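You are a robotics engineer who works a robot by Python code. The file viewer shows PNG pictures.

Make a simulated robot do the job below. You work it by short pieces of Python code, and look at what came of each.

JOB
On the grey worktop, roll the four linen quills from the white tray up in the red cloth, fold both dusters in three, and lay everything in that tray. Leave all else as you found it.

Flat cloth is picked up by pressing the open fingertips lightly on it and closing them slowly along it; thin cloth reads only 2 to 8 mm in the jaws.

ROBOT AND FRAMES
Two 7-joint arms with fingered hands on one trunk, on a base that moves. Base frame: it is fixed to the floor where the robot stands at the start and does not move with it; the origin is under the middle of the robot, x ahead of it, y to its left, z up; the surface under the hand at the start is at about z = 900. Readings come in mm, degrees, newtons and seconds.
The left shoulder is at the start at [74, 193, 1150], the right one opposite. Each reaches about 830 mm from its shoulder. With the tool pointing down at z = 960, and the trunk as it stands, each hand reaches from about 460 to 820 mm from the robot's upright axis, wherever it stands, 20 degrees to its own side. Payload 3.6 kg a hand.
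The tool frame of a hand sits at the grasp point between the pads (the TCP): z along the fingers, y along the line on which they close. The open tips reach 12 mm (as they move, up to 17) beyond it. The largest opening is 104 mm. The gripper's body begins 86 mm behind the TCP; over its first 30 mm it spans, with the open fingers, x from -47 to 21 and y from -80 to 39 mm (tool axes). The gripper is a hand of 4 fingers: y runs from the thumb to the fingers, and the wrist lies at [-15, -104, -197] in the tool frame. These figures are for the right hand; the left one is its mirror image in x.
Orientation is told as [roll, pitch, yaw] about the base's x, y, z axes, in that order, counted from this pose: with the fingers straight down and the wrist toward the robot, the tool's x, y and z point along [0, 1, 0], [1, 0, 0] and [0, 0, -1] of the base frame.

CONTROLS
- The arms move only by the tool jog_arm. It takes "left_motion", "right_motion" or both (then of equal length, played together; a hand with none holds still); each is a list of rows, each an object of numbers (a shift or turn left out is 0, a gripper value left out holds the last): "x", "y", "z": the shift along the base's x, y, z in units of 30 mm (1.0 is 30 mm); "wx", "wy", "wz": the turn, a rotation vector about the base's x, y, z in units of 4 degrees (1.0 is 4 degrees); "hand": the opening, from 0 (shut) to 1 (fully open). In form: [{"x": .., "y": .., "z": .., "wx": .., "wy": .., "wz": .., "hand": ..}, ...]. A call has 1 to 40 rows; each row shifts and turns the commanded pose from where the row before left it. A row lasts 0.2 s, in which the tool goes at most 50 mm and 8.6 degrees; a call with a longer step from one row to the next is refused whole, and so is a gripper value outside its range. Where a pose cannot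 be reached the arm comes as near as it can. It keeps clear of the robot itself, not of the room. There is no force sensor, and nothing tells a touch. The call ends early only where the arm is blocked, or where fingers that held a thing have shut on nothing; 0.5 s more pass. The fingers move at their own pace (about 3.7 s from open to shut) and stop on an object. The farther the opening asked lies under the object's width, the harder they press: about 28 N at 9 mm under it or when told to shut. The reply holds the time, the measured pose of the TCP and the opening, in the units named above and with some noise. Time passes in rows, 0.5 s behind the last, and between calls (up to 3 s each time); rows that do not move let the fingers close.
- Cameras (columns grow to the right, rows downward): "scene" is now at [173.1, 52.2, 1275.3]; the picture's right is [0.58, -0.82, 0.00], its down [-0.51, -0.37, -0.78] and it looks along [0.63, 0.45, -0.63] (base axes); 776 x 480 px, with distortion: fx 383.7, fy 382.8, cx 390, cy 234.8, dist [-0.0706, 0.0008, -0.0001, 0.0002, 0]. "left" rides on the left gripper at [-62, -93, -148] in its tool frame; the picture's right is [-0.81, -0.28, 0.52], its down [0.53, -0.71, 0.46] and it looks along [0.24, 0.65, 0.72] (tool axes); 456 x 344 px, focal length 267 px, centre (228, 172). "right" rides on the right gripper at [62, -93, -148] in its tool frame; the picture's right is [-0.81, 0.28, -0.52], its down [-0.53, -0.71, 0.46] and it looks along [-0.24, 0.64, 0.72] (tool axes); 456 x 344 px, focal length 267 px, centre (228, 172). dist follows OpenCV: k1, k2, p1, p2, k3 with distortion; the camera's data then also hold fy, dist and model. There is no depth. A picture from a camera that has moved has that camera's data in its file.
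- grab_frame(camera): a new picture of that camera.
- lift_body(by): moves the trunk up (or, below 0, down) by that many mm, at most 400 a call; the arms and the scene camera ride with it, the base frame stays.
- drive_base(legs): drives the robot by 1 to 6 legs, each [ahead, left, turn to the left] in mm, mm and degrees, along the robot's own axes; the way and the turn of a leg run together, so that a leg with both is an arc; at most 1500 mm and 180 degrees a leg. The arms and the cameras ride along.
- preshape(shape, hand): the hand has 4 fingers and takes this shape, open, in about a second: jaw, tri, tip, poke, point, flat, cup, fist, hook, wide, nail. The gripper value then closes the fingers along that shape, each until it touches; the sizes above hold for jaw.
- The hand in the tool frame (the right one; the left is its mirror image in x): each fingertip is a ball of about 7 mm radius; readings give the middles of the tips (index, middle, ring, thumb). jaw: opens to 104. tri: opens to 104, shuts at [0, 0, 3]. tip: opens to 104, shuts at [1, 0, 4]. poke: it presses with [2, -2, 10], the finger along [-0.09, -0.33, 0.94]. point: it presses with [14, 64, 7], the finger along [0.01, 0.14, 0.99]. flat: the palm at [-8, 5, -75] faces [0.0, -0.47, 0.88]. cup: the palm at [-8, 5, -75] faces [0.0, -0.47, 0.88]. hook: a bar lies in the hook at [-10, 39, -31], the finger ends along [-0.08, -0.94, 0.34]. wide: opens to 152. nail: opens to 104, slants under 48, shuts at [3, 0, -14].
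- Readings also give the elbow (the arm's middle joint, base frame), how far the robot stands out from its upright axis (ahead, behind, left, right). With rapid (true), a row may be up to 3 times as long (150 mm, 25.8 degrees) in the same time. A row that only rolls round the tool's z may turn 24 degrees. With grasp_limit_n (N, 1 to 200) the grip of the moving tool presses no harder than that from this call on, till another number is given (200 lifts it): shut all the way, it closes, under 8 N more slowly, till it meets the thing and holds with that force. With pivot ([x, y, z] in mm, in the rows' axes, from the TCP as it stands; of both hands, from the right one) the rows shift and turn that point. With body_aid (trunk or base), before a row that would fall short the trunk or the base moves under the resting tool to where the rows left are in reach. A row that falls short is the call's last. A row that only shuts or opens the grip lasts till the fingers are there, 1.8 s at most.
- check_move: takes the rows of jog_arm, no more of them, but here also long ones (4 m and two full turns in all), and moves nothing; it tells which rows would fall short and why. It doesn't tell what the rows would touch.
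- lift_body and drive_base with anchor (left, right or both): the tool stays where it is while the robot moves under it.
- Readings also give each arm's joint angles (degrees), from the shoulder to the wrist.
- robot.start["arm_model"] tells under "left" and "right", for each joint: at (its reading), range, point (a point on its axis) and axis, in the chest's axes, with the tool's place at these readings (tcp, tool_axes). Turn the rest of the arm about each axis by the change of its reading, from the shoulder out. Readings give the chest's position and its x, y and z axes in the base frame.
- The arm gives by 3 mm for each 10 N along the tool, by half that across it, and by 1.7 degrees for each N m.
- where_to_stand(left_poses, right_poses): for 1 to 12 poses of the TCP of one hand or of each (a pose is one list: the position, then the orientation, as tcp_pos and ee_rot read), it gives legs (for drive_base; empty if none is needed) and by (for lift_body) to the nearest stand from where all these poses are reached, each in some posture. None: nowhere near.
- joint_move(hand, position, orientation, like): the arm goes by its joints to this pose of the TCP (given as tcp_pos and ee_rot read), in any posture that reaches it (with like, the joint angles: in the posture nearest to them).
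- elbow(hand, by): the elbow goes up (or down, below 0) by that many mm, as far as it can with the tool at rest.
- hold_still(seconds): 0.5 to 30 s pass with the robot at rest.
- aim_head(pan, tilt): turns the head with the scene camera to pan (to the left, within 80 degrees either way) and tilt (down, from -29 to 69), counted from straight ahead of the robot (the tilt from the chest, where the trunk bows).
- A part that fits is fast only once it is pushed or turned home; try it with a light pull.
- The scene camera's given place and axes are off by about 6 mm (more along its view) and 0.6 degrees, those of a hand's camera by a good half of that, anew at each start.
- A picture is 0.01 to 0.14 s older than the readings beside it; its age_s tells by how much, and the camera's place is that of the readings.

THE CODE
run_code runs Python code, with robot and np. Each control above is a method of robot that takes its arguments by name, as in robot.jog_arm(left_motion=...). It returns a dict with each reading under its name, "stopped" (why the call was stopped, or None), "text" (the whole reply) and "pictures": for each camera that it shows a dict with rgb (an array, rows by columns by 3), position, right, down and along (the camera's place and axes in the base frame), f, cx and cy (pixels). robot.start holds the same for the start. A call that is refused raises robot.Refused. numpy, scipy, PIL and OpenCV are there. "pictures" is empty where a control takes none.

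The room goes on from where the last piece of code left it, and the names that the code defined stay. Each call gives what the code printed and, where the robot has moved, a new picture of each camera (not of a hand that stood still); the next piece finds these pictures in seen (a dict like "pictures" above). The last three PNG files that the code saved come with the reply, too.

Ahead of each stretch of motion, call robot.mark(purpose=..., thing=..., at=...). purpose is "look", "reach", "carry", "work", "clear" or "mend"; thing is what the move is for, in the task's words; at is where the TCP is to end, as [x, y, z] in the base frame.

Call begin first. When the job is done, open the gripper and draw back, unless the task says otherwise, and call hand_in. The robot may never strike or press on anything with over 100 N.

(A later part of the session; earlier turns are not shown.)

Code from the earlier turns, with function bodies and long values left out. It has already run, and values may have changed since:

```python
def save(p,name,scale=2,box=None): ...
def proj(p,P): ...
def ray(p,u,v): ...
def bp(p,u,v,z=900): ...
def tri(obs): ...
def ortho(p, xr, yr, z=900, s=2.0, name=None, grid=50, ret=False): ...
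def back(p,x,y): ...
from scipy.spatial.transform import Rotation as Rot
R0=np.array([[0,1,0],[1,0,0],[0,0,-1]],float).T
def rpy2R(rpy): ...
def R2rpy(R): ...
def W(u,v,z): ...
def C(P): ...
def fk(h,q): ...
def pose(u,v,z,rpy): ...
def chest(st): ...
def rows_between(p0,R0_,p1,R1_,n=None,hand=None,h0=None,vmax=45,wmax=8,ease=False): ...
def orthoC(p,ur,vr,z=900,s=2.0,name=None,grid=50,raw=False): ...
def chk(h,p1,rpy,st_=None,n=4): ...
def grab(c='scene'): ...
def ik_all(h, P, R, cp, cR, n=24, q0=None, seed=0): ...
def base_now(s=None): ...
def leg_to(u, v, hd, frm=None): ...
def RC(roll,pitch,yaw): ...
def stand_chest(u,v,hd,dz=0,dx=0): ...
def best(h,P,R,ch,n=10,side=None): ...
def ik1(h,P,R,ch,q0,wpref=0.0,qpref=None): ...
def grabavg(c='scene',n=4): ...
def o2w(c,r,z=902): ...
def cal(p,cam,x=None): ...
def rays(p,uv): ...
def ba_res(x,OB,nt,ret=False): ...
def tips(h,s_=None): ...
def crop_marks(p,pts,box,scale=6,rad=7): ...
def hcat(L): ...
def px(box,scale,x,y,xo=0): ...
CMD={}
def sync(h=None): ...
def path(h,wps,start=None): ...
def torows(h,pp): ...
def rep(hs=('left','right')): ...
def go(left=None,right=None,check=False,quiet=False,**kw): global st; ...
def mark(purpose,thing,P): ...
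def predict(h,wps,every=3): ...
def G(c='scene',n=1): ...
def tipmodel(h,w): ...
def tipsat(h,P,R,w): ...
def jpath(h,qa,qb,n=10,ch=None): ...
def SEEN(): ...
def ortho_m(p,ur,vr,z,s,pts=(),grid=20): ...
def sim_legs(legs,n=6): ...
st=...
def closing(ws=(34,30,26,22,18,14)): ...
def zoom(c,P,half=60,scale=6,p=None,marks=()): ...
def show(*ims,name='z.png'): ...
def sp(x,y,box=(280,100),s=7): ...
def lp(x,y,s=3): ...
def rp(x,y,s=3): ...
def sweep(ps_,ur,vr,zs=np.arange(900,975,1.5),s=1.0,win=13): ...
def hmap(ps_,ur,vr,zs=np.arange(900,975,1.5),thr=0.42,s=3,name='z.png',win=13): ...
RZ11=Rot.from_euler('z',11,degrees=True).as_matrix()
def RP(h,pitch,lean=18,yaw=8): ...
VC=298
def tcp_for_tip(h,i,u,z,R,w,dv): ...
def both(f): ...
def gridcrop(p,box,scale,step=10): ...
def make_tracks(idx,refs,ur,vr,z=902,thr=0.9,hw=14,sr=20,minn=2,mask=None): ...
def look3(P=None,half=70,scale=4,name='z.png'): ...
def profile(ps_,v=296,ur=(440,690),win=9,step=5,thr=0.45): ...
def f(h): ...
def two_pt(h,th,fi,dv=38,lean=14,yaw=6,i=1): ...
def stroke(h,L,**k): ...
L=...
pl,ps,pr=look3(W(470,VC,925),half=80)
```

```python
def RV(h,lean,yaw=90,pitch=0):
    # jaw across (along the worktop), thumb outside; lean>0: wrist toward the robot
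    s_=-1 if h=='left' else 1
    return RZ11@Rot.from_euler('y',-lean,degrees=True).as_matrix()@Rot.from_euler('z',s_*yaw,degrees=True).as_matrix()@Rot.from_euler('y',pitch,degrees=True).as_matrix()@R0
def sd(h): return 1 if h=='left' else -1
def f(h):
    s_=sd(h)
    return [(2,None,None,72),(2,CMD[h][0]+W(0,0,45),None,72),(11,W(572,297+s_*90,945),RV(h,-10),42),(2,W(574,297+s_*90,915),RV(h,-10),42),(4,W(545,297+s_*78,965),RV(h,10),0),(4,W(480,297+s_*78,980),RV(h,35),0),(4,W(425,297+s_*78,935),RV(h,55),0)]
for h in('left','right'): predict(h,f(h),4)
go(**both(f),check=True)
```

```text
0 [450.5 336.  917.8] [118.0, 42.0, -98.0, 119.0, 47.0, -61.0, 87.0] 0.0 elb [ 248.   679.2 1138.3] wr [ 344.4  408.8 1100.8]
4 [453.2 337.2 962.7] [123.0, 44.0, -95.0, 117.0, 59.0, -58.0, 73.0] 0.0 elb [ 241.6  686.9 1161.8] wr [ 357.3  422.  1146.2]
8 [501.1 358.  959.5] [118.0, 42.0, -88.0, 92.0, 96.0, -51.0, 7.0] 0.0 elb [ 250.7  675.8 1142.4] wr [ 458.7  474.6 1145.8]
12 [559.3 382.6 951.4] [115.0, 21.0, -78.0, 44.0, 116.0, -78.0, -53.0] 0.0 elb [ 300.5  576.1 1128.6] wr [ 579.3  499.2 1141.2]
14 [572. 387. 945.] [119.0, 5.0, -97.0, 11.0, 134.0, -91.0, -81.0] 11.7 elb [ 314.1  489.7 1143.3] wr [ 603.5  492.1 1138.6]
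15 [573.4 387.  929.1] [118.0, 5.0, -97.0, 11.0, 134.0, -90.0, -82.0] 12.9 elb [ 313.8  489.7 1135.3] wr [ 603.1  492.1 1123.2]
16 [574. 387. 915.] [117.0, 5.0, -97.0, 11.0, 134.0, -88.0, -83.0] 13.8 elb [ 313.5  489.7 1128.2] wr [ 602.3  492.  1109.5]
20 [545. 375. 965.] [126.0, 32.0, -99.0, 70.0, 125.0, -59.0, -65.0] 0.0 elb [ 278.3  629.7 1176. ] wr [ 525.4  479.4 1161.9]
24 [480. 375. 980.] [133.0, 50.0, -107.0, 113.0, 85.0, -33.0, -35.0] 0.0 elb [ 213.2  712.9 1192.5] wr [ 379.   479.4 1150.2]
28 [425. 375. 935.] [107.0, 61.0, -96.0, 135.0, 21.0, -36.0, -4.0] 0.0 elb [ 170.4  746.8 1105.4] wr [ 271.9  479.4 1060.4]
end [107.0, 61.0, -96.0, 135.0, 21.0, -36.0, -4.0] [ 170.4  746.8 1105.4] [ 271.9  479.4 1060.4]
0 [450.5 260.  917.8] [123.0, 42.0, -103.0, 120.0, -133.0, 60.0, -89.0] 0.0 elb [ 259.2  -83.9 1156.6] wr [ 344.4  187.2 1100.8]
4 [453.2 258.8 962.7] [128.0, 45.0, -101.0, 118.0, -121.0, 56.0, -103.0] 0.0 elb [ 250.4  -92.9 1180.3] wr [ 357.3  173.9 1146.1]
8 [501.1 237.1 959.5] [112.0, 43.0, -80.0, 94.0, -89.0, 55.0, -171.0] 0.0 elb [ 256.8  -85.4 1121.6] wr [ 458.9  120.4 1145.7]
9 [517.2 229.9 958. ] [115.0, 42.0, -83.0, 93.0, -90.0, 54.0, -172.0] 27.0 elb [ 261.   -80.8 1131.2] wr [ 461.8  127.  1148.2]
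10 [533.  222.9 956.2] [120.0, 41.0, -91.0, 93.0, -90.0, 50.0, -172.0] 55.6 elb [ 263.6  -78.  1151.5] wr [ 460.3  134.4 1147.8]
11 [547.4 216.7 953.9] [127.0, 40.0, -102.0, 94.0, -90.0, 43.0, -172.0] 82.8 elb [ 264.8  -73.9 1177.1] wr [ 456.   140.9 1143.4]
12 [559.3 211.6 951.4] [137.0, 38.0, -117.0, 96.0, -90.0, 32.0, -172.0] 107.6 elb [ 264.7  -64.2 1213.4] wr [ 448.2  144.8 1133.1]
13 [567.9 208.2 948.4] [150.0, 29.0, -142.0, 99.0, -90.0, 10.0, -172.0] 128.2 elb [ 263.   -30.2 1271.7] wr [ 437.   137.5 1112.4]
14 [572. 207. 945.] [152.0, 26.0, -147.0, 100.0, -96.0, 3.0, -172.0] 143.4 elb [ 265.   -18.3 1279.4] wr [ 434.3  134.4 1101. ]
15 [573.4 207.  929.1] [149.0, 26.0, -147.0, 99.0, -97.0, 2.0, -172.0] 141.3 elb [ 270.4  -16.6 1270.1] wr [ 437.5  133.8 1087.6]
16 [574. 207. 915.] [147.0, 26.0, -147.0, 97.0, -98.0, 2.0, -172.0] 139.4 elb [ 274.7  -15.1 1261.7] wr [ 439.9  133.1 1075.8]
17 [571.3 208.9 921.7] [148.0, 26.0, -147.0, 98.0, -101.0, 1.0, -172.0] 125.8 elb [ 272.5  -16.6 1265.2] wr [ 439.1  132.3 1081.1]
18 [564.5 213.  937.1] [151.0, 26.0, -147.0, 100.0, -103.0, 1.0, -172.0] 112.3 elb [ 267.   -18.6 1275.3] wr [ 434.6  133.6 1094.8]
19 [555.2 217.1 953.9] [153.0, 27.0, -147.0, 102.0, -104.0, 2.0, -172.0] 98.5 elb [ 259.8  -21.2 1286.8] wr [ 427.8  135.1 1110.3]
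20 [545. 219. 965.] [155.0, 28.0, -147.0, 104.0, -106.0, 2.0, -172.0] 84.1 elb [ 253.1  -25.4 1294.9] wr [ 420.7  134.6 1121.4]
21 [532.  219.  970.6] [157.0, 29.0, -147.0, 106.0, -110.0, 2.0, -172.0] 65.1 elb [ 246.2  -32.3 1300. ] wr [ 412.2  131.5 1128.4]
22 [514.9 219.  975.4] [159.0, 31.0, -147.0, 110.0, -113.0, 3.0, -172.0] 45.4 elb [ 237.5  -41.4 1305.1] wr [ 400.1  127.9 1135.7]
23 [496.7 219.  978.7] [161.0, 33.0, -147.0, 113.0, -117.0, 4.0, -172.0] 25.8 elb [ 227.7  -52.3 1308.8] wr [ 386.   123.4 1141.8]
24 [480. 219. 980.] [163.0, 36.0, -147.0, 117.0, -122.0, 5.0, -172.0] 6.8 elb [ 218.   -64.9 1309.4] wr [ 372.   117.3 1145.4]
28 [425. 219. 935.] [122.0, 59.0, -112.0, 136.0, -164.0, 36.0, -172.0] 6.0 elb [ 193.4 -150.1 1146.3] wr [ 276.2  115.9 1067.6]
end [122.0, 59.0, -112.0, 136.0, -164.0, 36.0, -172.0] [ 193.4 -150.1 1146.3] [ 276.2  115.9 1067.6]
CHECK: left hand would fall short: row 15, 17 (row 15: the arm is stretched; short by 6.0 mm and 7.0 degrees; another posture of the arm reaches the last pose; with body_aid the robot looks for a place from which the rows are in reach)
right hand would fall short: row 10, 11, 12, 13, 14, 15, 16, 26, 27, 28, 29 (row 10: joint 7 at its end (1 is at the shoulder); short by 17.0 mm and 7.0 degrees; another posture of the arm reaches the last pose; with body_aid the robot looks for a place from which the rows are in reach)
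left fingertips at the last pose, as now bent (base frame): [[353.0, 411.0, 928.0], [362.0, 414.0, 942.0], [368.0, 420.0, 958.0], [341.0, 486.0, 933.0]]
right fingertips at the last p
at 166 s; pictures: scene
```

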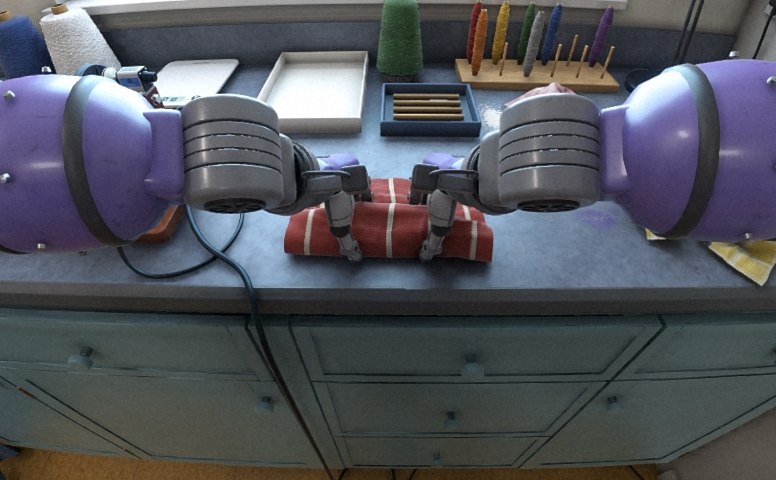

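```python
mark("reach","red cloth",W(572,388,915))
ok=go(left=[(2,None,None,70),(2,CMD['left'][0]+W(0,0,45),None,70),(11,W(568,392,955),RV('left',0),44)],
      right=[(2,None,None,70),(2,CMD['right'][0]+W(0,0,45),None,70),(11,W(500,160,1010),RV('right',8,45),44)])
q0=np.array(st['right_joint angles'],float);ch=chest(st)
qb,e,pts,mg=ik1('right',W(555,185,1005),RV('right',5,85),ch,np.array([118,25,-85,55,120,-70,-60.]));print(qb.round(),e)
jpath('right',q0,qb)
pl,ps,pr=look3(W(520,VC,915),half=90)
```

```text
left tcp [566.7 391.5 955.1] rpy [  0.   -0.3 -90.1] w 44.2 err [-1.3 -0.5  0.1] elbow [ 302.8  572.7 1140. ] q [118.0, 20.0, -83.0, 42.0, 119.0, -80.0, -72.0]
   tips [[560.5, 362.2, 951.2], [578.0, 362.0, 951.6], [594.8, 360.9, 954.9], [567.3, 421.6, 951.4]]
right tcp [ 499.7  159.7 1010.2] rpy [-5.7 -5.9 45.5] w 43.2 err [-0.3 -0.3  0.2] elbow [ 207.4 -133.  1201. ] q [137.0, 55.0, -103.0, 107.0, -93.0, 46.0, -170.0]
   tips [[516.3, 184.8, 1008.4], [528.2, 172.7, 1010.1], [539.4, 162.3, 1015.4], [479.6, 138.6, 1004.4]]
t 170.0 chest z 1157.6 stopped None
[123.  34. -85.  64. 118. -72. -58.] 3.937152518310833e-05
0.0 tcp [ 499.4  159.6 1010. ] elb [ 207.7 -133.6 1200.6] wr [ 409.    74.4 1196.1] rpy [-6. -6. 45.]
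0.1 tcp [ 493.3  232.6 1056.1] elb [ 216.9 -125.8 1199.1] wr [ 425.    75.4 1200. ] rpy [ 26. -12.  30.]
0.2 tcp [ 511.9  275.3 1129.7] elb [ 225.8 -117.7 1197.1] wr [ 440.5   76.5 1203.4] rpy [59. -7. 13.]
0.3 tcp [ 556.2  277.2 1204.4] elb [ 234.5 -109.3 1194.6] wr [ 455.3   77.5 1206.3] rpy [89.  8.  1.]
0.4 tcp [ 616.5  241.2 1253. ] elb [ 242.8 -100.7 1191.7] wr [ 469.7   78.4 1208.5] rpy [118.  28.  -2.]
0.5 tcp [ 675.7  183.3 1257. ] elb [ 250.7  -91.8 1188.3] wr [ 483.4   79.1 1209.9] rpy [153.  47.   8.]
0.6 tcp [ 715.2  127.3 1214.4] elb [ 258.3  -82.6 1184.5] wr [ 496.7   79.6 1210.5] rpy [-153.   57.   40.]
0.7 tcp [ 721.5   95.1 1140.8] elb [ 265.5  -73.3 1180.4] wr [ 509.3   80.  1210.1] rpy [-98.  49.  72.]
0.8 tcp [ 690.8   98.6 1063.7] elb [ 272.2  -63.7 1175.8] wr [ 521.4   80.1 1208.6] rpy [-62.  32.  85.]
0.9 tcp [ 630.3  134.2 1012. ] elb [ 278.5  -53.9 1171. ] wr [ 532.8   80.  1206. ] rpy [-33.  14.  87.]
1.0 tcp [ 555.  185. 1005.] elb [ 284.4  -44.  1165.8] wr [ 543.6   79.7 1202. ] rpy [-5. -0. 85.]
at 170 s; pictures: scene, right, left, z.png
```

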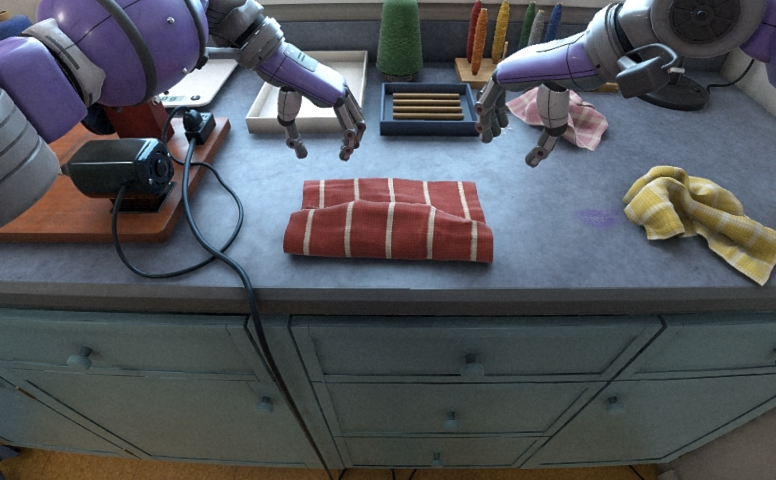

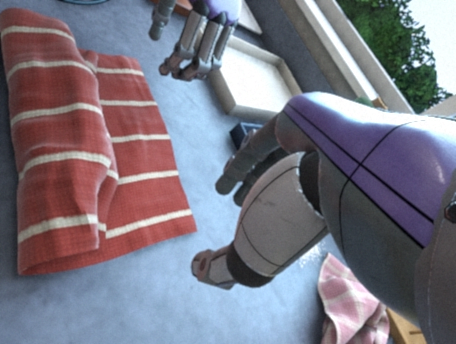

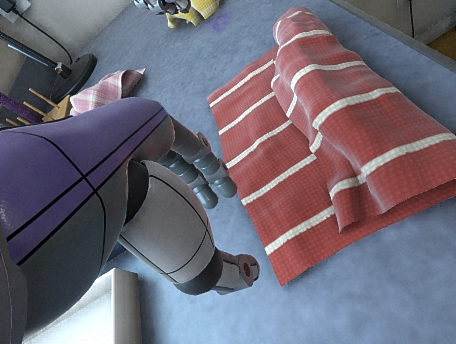

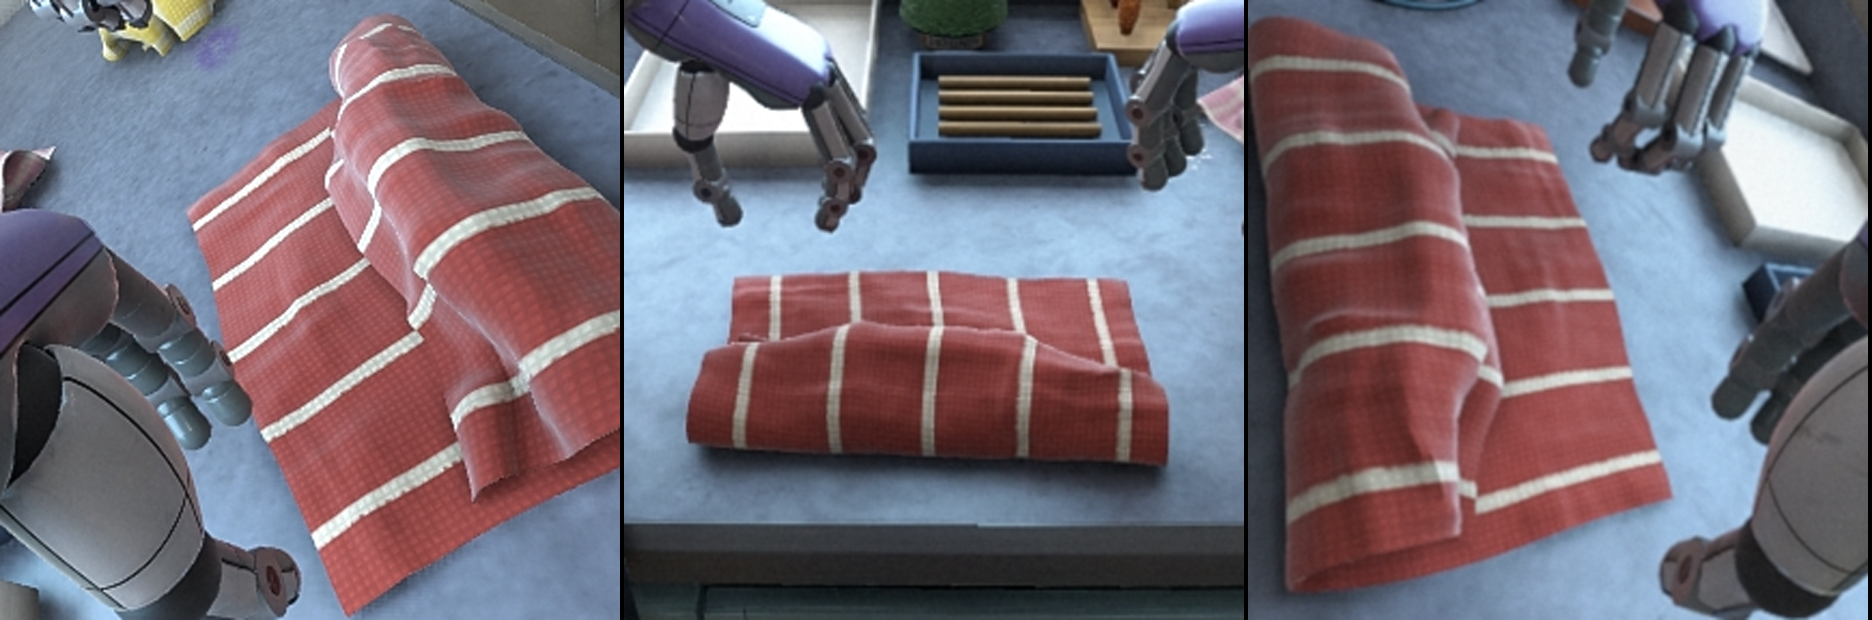

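```python
mark("reach","red cloth",W(570,202,915))
def jm(h,P,R,like):
    global st
    st=robot.joint_move(hand=h,position=[float(a) for a in P],orientation=[float(a) for a in R2rpy(R)],like=[float(a) for a in like]);sync(h);rep([h])
try: jm('right',W(555,190,990),RV('right',5,85),qb)
except robot.Refused as e: print('REF',e)
ps=G('scene',2);pl=G('left',2);pr=G('right',2)
show(*[ortho_m(p,(390,620),(150,450),903,2.1) for p in (pl,ps,pr)])
```

```text
right tcp [555. 190. 990.] rpy [-5.1 -0.5 85. ] w 43.2 err [0. 0. 0.] elbow [ 285.4  -41.2 1147. ] q [117.0, 33.0, -79.0, 65.0, 112.0, -72.0, -57.0]
   tips [[551.8, 219.6, 985.5], [568.8, 218.0, 987.0], [584.1, 217.6, 992.1], [552.9, 160.5, 987.0]]
t 174.8 chest z 1161.1 stopped None
at 175 s; pictures: scene, right, z.png
```

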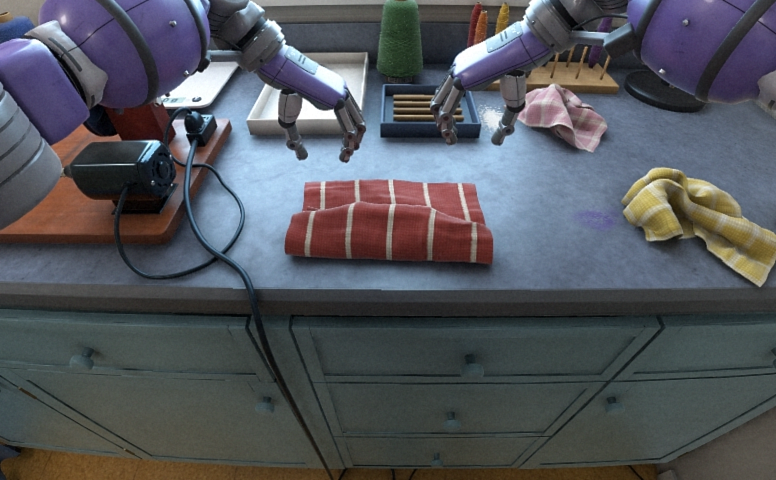

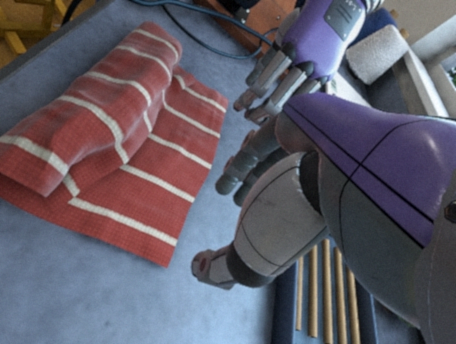

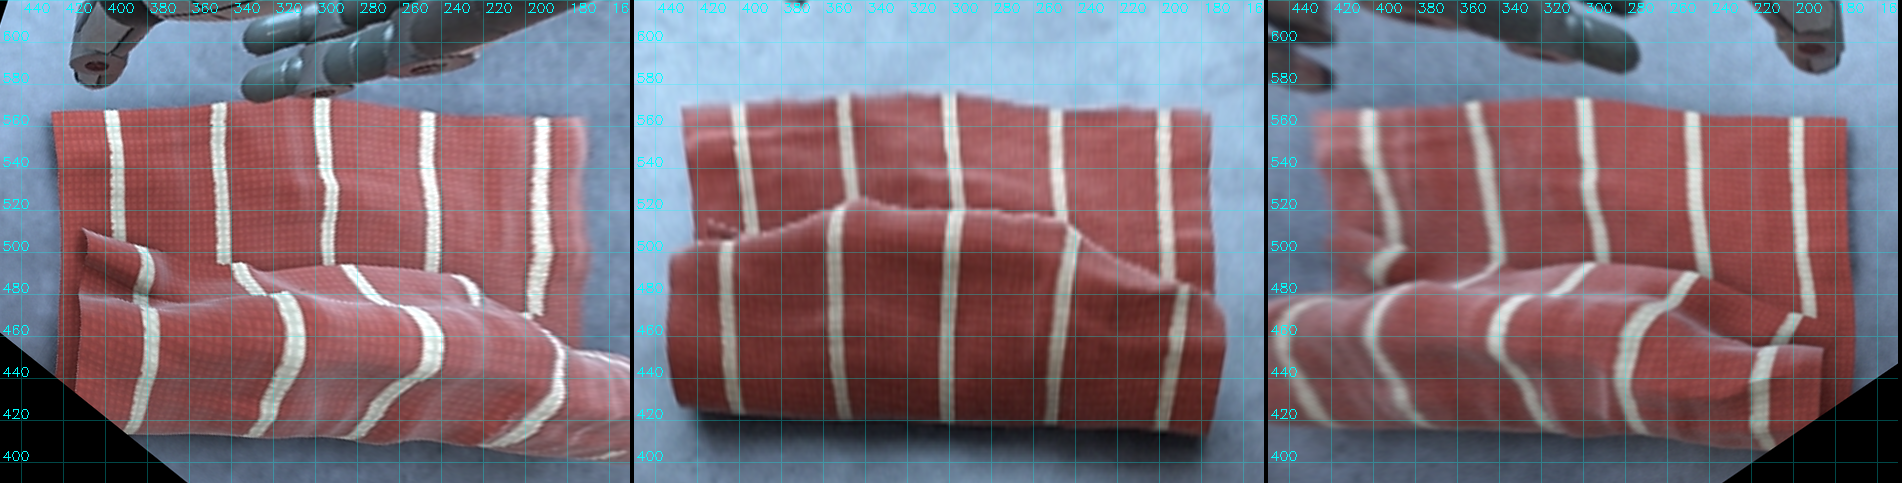

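```python
def vpinch(h,u,vthumb,w0=38,lean=-2,zp=910.2,keep=0.85,step=3,yaw=90,pitch=-1.5):
    s_=sd(h);R=RV(h,lean,yaw,pitch);ydir=C(R[:,1]*100)/100;ydir[2]=0
    P=np.array([u,vthumb,0])+ydir*(w0/2+7)
    app=[(3,W(P[0],P[1],925),R,w0),(2,W(P[0],P[1],zp),R,w0)]
    cl=[];ws=list(np.arange(w0-step,12.9,-step))
    for w in ws:
        Q=P+ydir*keep*(w0-w)/2;cl.append((1,W(Q[0],Q[1],zp),R,w))
    Q=P+ydir*keep*(w0-6)/2
    cl+=[(2,W(Q[0],Q[1],zp+0.5),R,0),(1,None,None,0)]
    return app,cl
aL,cL=vpinch('left',560,418);aR,cR=vpinch('right',557,182)
mark("reach","red cloth",aL[-1][1])
ok=go(left=aL,right=aR,grasp_limit_n=15)
if ok:
    mark("work","red cloth",cL[-2][1])
    go(left=cL,right=cR)
    pl,ps,pr=G('left'),G('scene'),G('right')
    show(zoom('left',st['left_tcp_pos'],90,3.5,p=pl),zoom('scene',W(540,VC,915),110,2.86,p=ps),zoom('right',st['right_tcp_pos'],90,3.5,p=pr))
```

```text
left tcp [559.5 392.  913. ] rpy [ -1.9  -1.6 -89.9] w 38.6 err [-0.5  0.   2.8] elbow [ 300.7  572.1 1117. ] q [112.0, 20.0, -82.0, 41.0, 119.0, -78.0, -74.0]
   tips [[553.3, 366.5, 909.9], [570.6, 365.7, 909.9], [586.2, 364.8, 913.0], [558.7, 419.7, 909.5]]
right tcp [557.  207.8 912.7] rpy [ 1.8 -1.4 90.2] w 39.3 err [-0.  -0.2  2.5] elbow [ 304.3    9.1 1113. ] q [112.0, 23.0, -81.0, 47.0, 117.0, -77.0, -70.0]
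   tips [[550.3, 233.6, 909.0], [567.9, 234.4, 909.0], [583.8, 234.6, 911.6], [556.8, 182.0, 909.0]]
t 176.2 chest z 1159.4 stopped None
left tcp [558.7 378.6 911.6] rpy [ -2.   -1.7 -89.9] w 7.6 err [-1.3  0.2  0.9] elbow [ 301.7  566.8 1115. ] q [112.0, 19.0, -82.0, 42.0, 118.0, -78.0, -72.0]
   tips [[553.0, 369.1, 909.3], [569.2, 373.0, 910.2], [586.2, 372.4, 909.7], [558.7, 382.7, 911.4]]
right tcp [557.3 221.8 911.3] rpy [ 1.9 -1.5 90.2] w 6.6 err [0.2 0.2 0.6] elbow [ 306.8   16.8 1112. ] q [111.0, 22.0, -80.0, 47.0, 116.0, -76.0, -69.0]
   tips [[551.1, 230.8, 909.1], [568.6, 229.0, 909.3], [583.6, 228.4, 909.2], [556.2, 222.6, 912.1]]
t 178.9 chest z 1159.3 stopped None
at 179 s; pictures: scene, right, left, z.png
```

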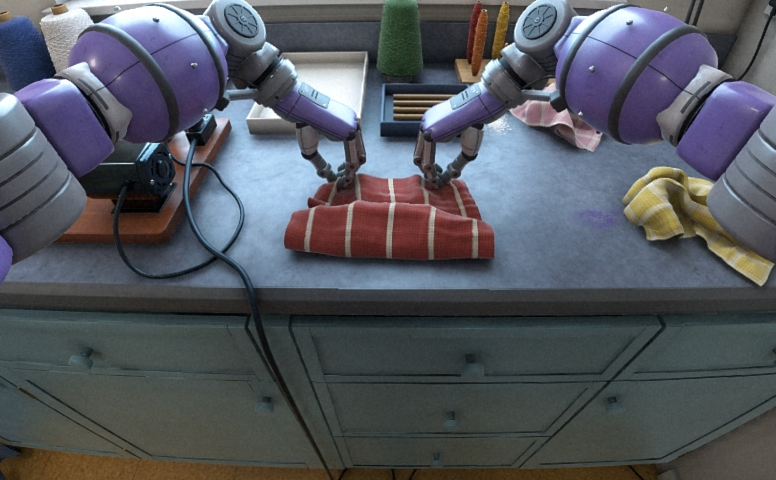

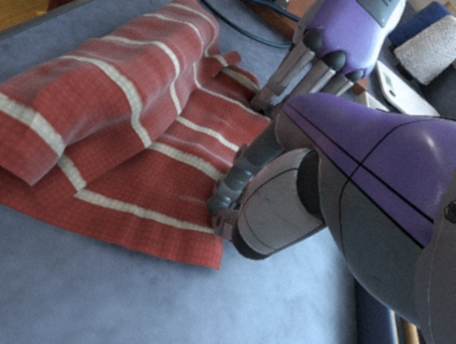

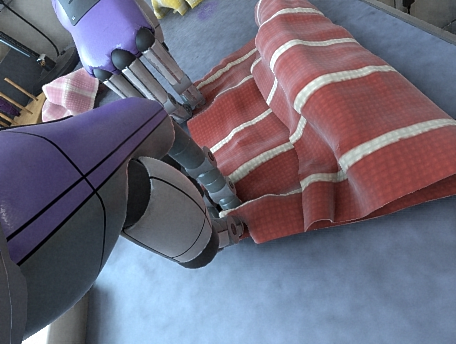

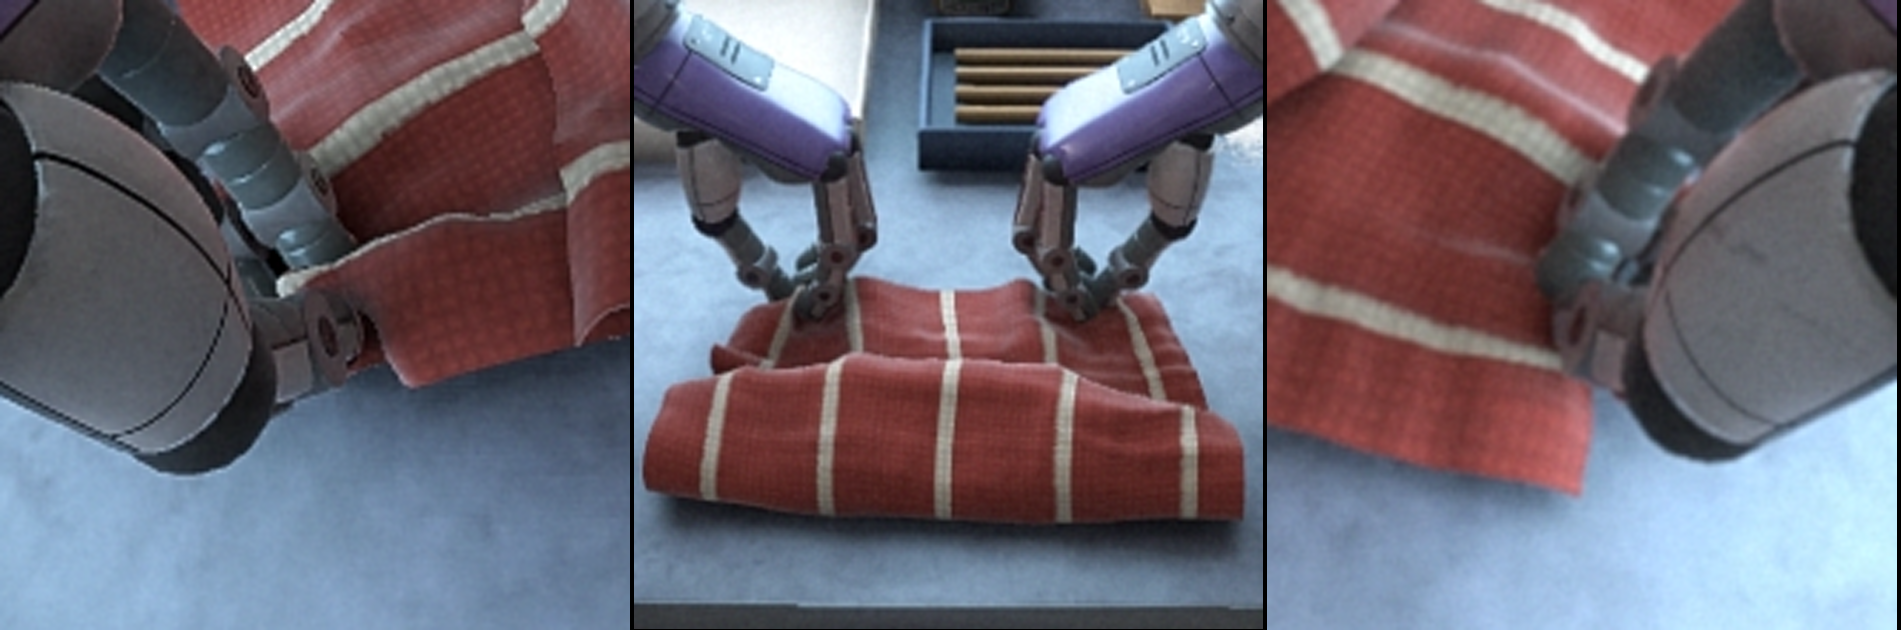

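```python
T=np.r_[C(tips('left')),C(tips('right'))]
show(*[ortho_m(p,(390,620),(150,450),903,2.1,T) for p in (pl,ps,pr)],name='a.png')
show(gridcrop(G('scene',3),(290,150,490,230),8),name='b.png')
show(gridcrop(G('left',2),(130,40,290,170),6),gridcrop(G('right',2),(150,140,290,280),5.5))
```

```text
at 179 s; pictures: a.png, b.png, z.png
```

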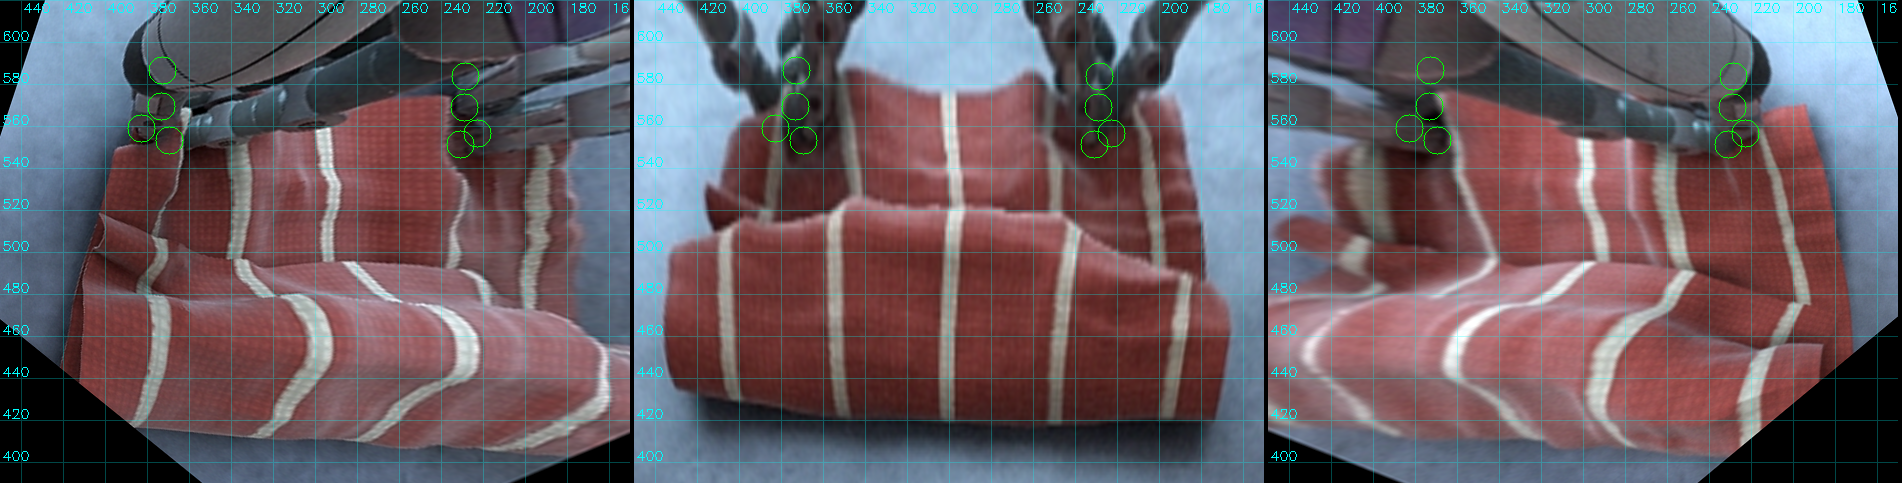

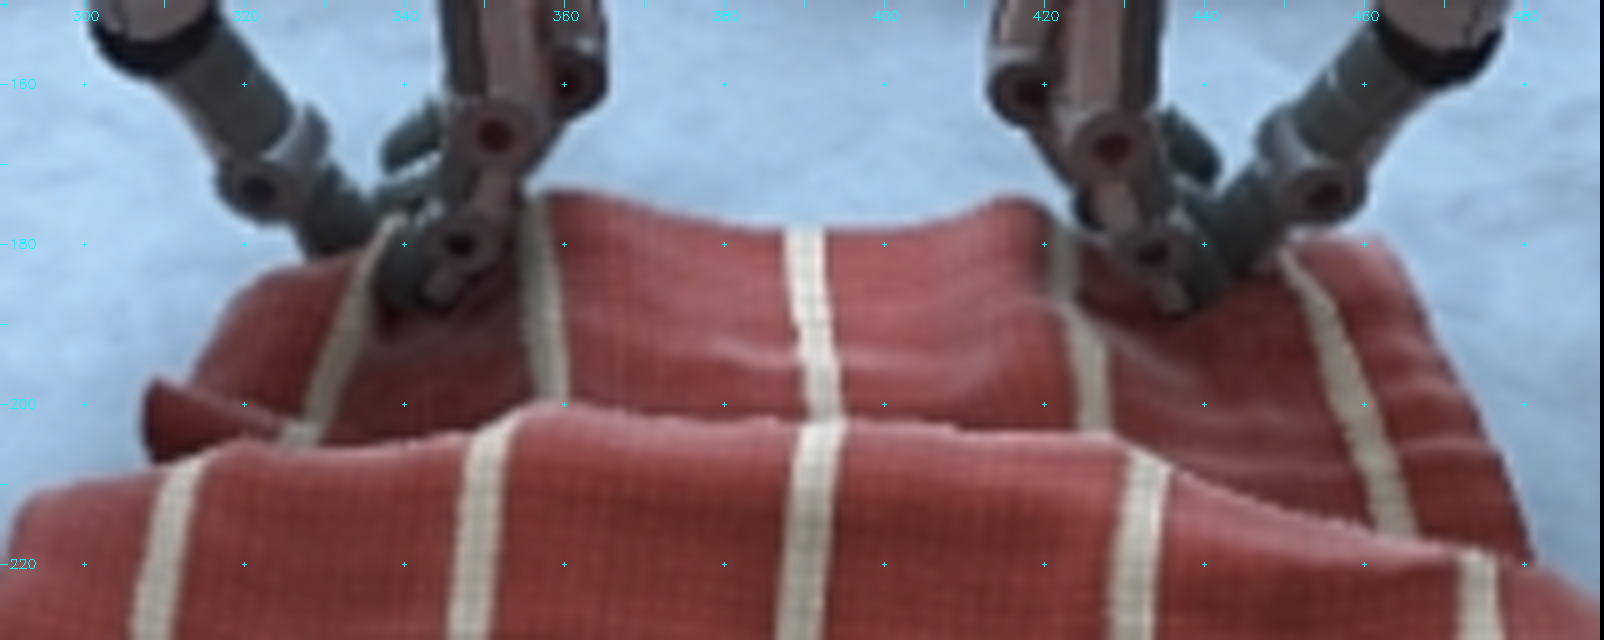

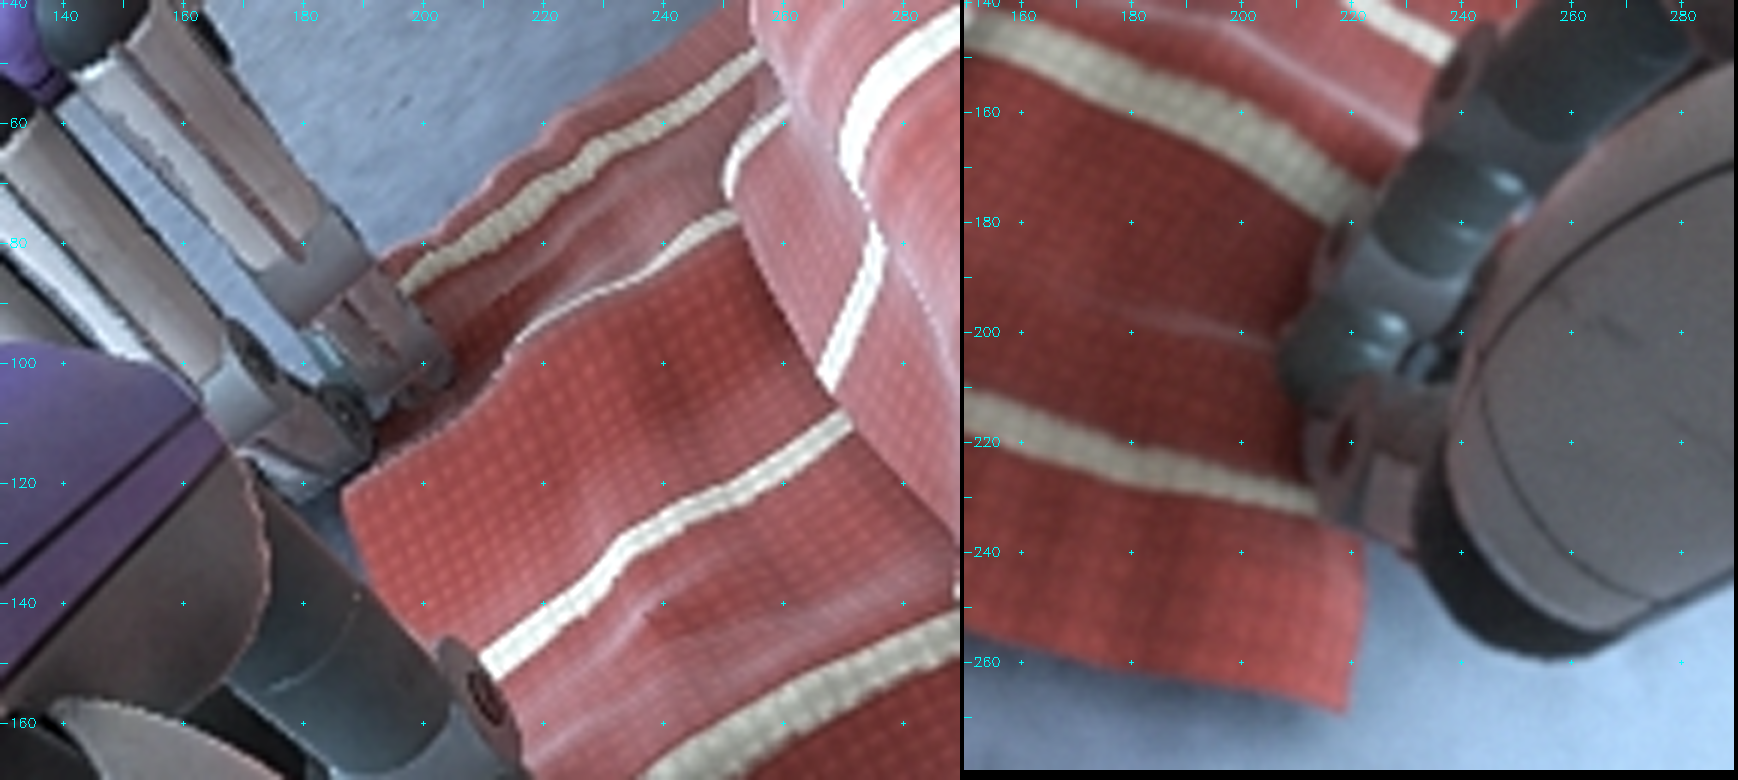

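```python
mark("mend","red cloth",W(556,228,909))
aR,cR=vpinch('right',557,181,w0=44,zp=909,pitch=-4,keep=0.7)
aR=[(1,CMD['right'][0]+W(0,0,10),None,44),(6,aR[0][1]+W(0,0,-2),aR[0][2],44),aR[1]]
ok=go(right=aR)
pr=G('right');show(zoom('right',st['right_tcp_pos'],90,3.5,p=pr),name='a.png')
if ok:
    go(right=cR[:-2])
    pl,ps,pr=G('left'),G('scene'),G('right')
    show(zoom('left',st['right_tcp_pos'],90,3.5,p=pl),zoom('scene',W(540,VC,915),110,2.86,p=ps),zoom('right',st['right_tcp_pos'],90,3.5,p=pr))
```

```text
right tcp [557.6 210.  913.8] rpy [ 1.9 -3.8 89.9] w 43.9 err [0.5 0.  4.8] elbow [ 303.     7.3 1108. ] q [110.0, 24.0, -78.0, 46.0, 117.0, -77.0, -71.0]
   tips [[550.9, 238.8, 911.9], [568.2, 239.2, 911.5], [585.5, 239.6, 915.0], [557.8, 180.2, 908.8]]
t 181.3 chest z 1159.5 stopped None
right tcp [556.9 220.8 910.4] rpy [ 2.1 -4.1 89.9] w 11.9 err [-0.2  0.4  1.4] elbow [ 303.9   12.2 1105. ] q [110.0, 23.0, -78.0, 46.0, 117.0, -76.0, -70.0]
   tips [[550.7, 229.2, 908.1], [567.8, 232.3, 909.0], [584.8, 229.3, 911.2], [556.8, 216.0, 910.5]]
t 183.9 chest z 1159.3 stopped None
at 184 s; pictures: scene, right, a.png, z.png
```

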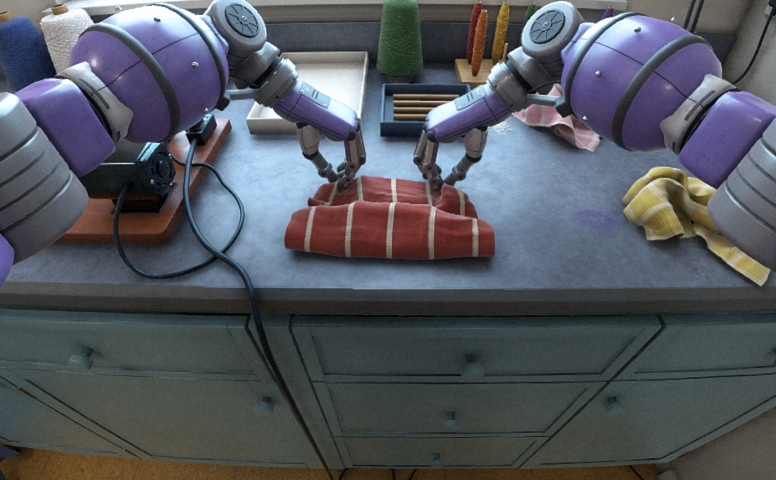

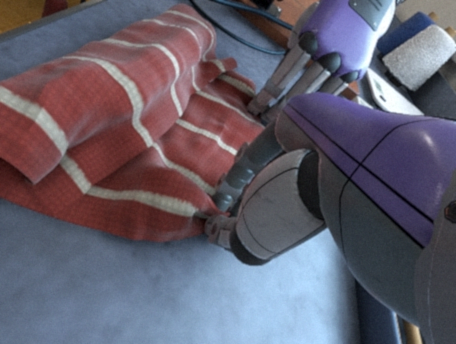

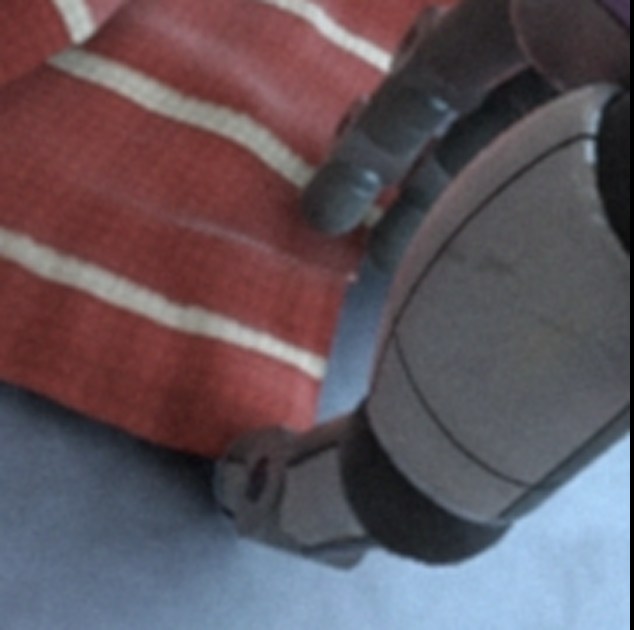

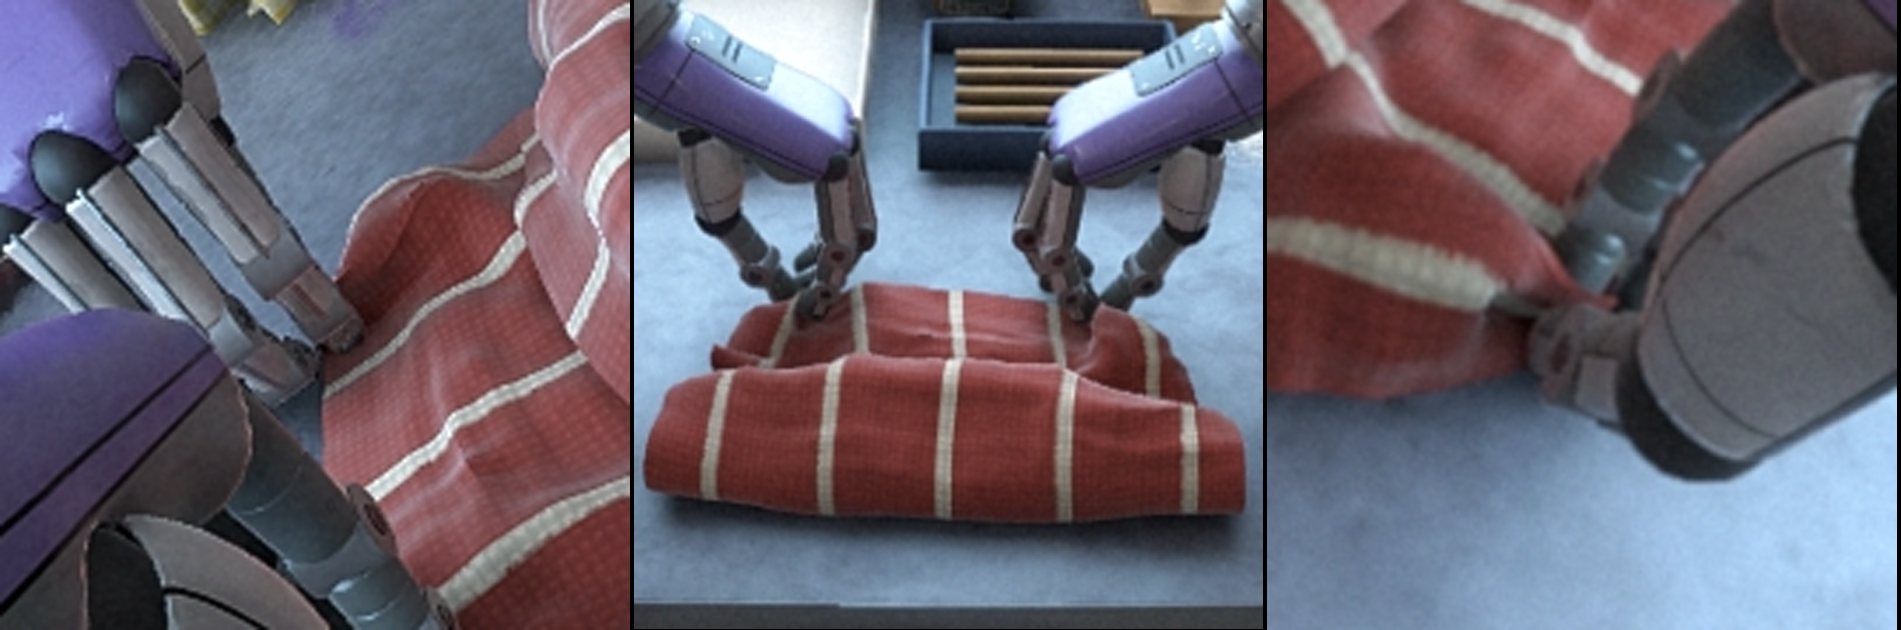

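```python
ok=go(right=[(1,W(557,222,910),None,0),(1,None,None,0)])
if ok and st['right_width']>2:
    def f(h):
        v=380 if h=='left' else 220
        return [(2,W(552,v,930),RV(h,4,90,-2)),(3,W(530,v,960),RV(h,16,90,-2)),(3,W(498,v+sd(h),977),RV(h,30,90,-2))]
    mark("work","red cloth",f('left')[-1][1])
    go(**both(f));pl,ps,pr=look3(W(475,VC,940),half=80)
```

```text
right tcp [557.2 222.4 911. ] rpy [ 2.1 -4.  89.9] w 6.6 err [0.2 0.4 1. ] elbow [ 304.3   14.2 1106. ] q [110.0, 22.0, -78.0, 46.0, 117.0, -76.0, -70.0]
   tips [[551.0, 230.8, 908.7], [568.1, 227.6, 910.0], [585.2, 227.1, 909.4], [557.8, 219.5, 911.3]]
t 184.8 chest z 1159.3 stopped None
left tcp [497.  380.3 977.1] rpy [ 29.8  -1.7 -90.9] w 5.0 err [-1.  -0.7  0.1] elbow [ 222.3  708.6 1144. ] q [118.0, 50.0, -88.0, 105.0, 94.0, -44.0, -48.0]
   tips [[494.5, 368.9, 971.5], [506.3, 374.3, 980.5], [520.3, 375.6, 990.7], [497.1, 384.5, 976.9]]
right tcp [498.2 219.1 976.9] rpy [-29.9  -1.7  91.2] w 2.6 err [ 0.2  0.1 -0.1] elbow [ 232.1 -116.4 1135. ] q [116.0, 50.0, -84.0, 106.0, 90.0, -46.0, -45.0]
   tips [[494.1, 228.8, 970.1], [508.4, 223.5, 980.5], [522.4, 221.1, 989.7], [498.9, 216.7, 976.0]]
t 186.9 chest z 1157.6 stopped None
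at 187 s; pictures: scene, right, left, z.png
```

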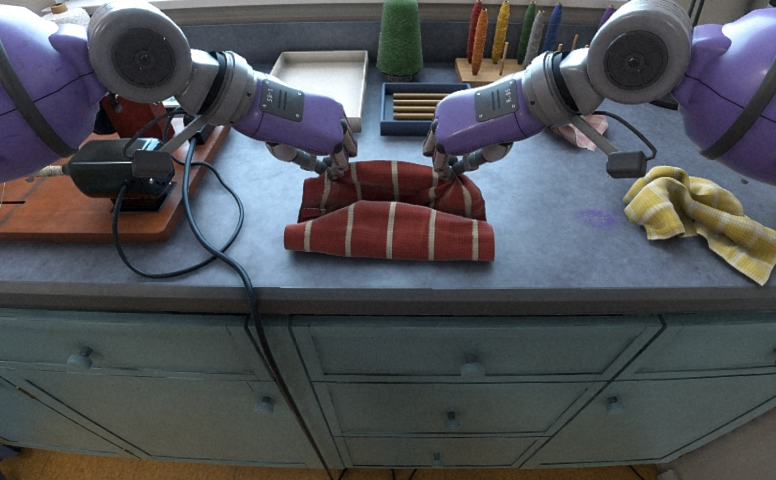

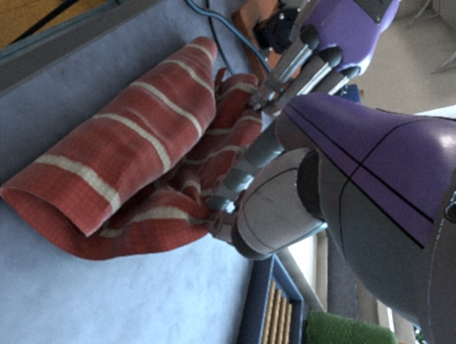

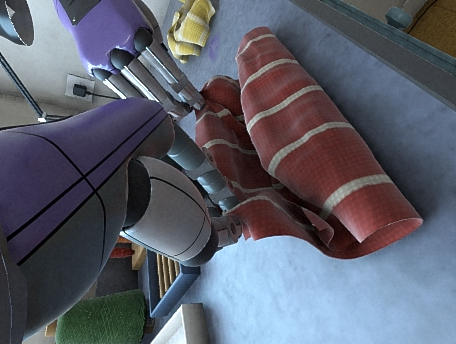

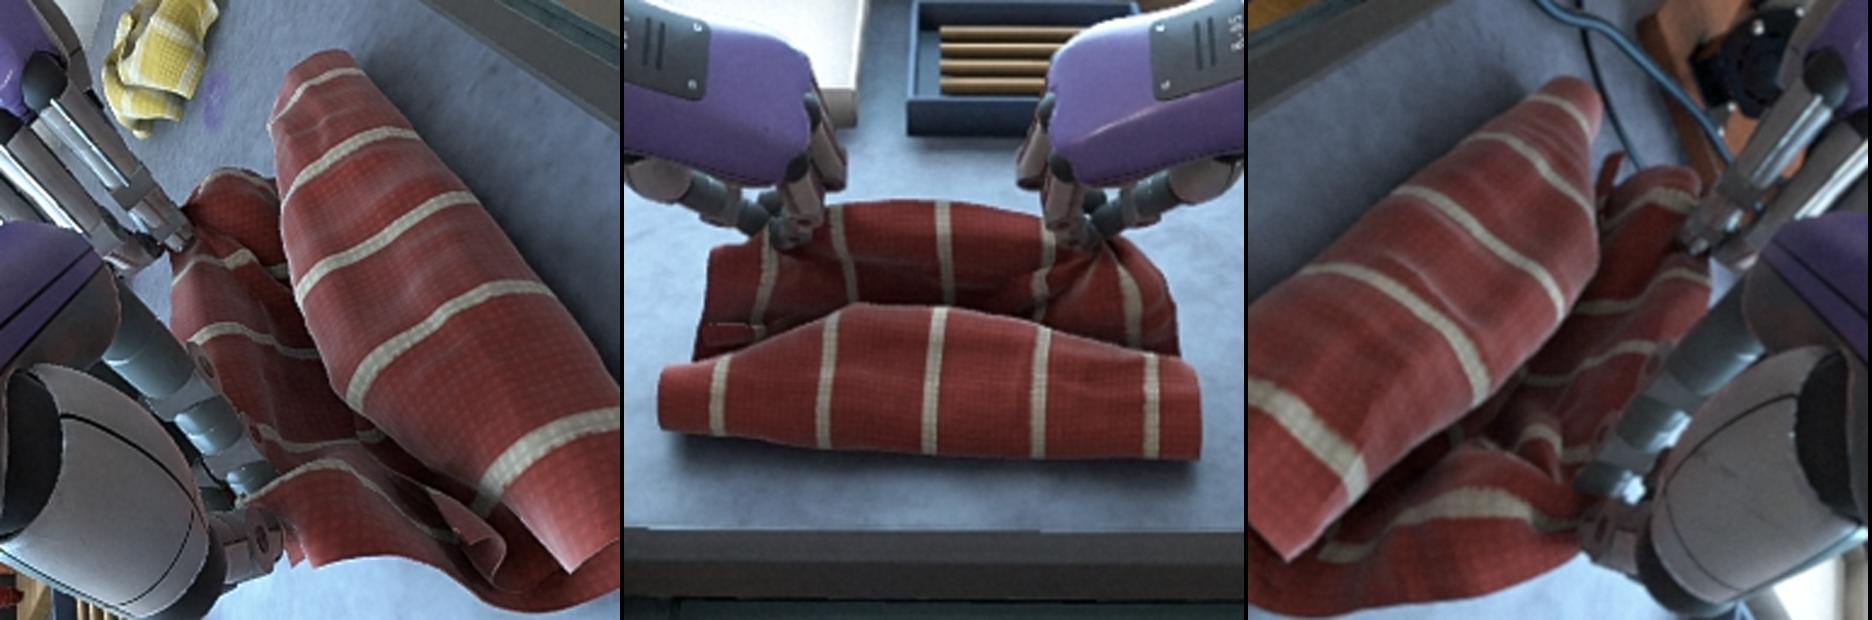

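```python
def f(h):
    v=382 if h=='left' else 218
    return [(3,W(468,v,973),RV(h,44,90,-2)),(3,W(442,v+sd(h),958),RV(h,56,90,-2))]
mark("work","red cloth",f('left')[-1][1])
go(**both(f));pl,ps,pr=look3(W(455,VC,935),half=85)
```

```text
left tcp [440.7 382.6 958.4] rpy [ 55.8  -1.  -92. ] w 5.0 err [-1.3 -0.4  0.4] elbow [ 159.5  752.4 1100. ] q [102.0, 62.0, -86.0, 132.0, 34.0, -33.0, -18.0]
   tips [[440.9, 371.3, 952.3], [447.6, 376.6, 965.5], [455.6, 377.8, 980.9], [440.1, 385.1, 958.4]]
right tcp [442.5 217.3 957.9] rpy [-55.8  -1.3  91.5] w 2.3 err [ 0.5  0.3 -0.1] elbow [ 172.1 -157.7 1090. ] q [98.0, 62.0, -81.0, 133.0, 32.0, -36.0, -16.0]
   tips [[441.8, 227.0, 950.1], [450.1, 221.6, 965.7], [458.7, 219.1, 980.0], [443.1, 215.7, 958.2]]
t 189.0 chest z 1158.6 stopped None
at 189 s; pictures: scene, right, left, z.png
```

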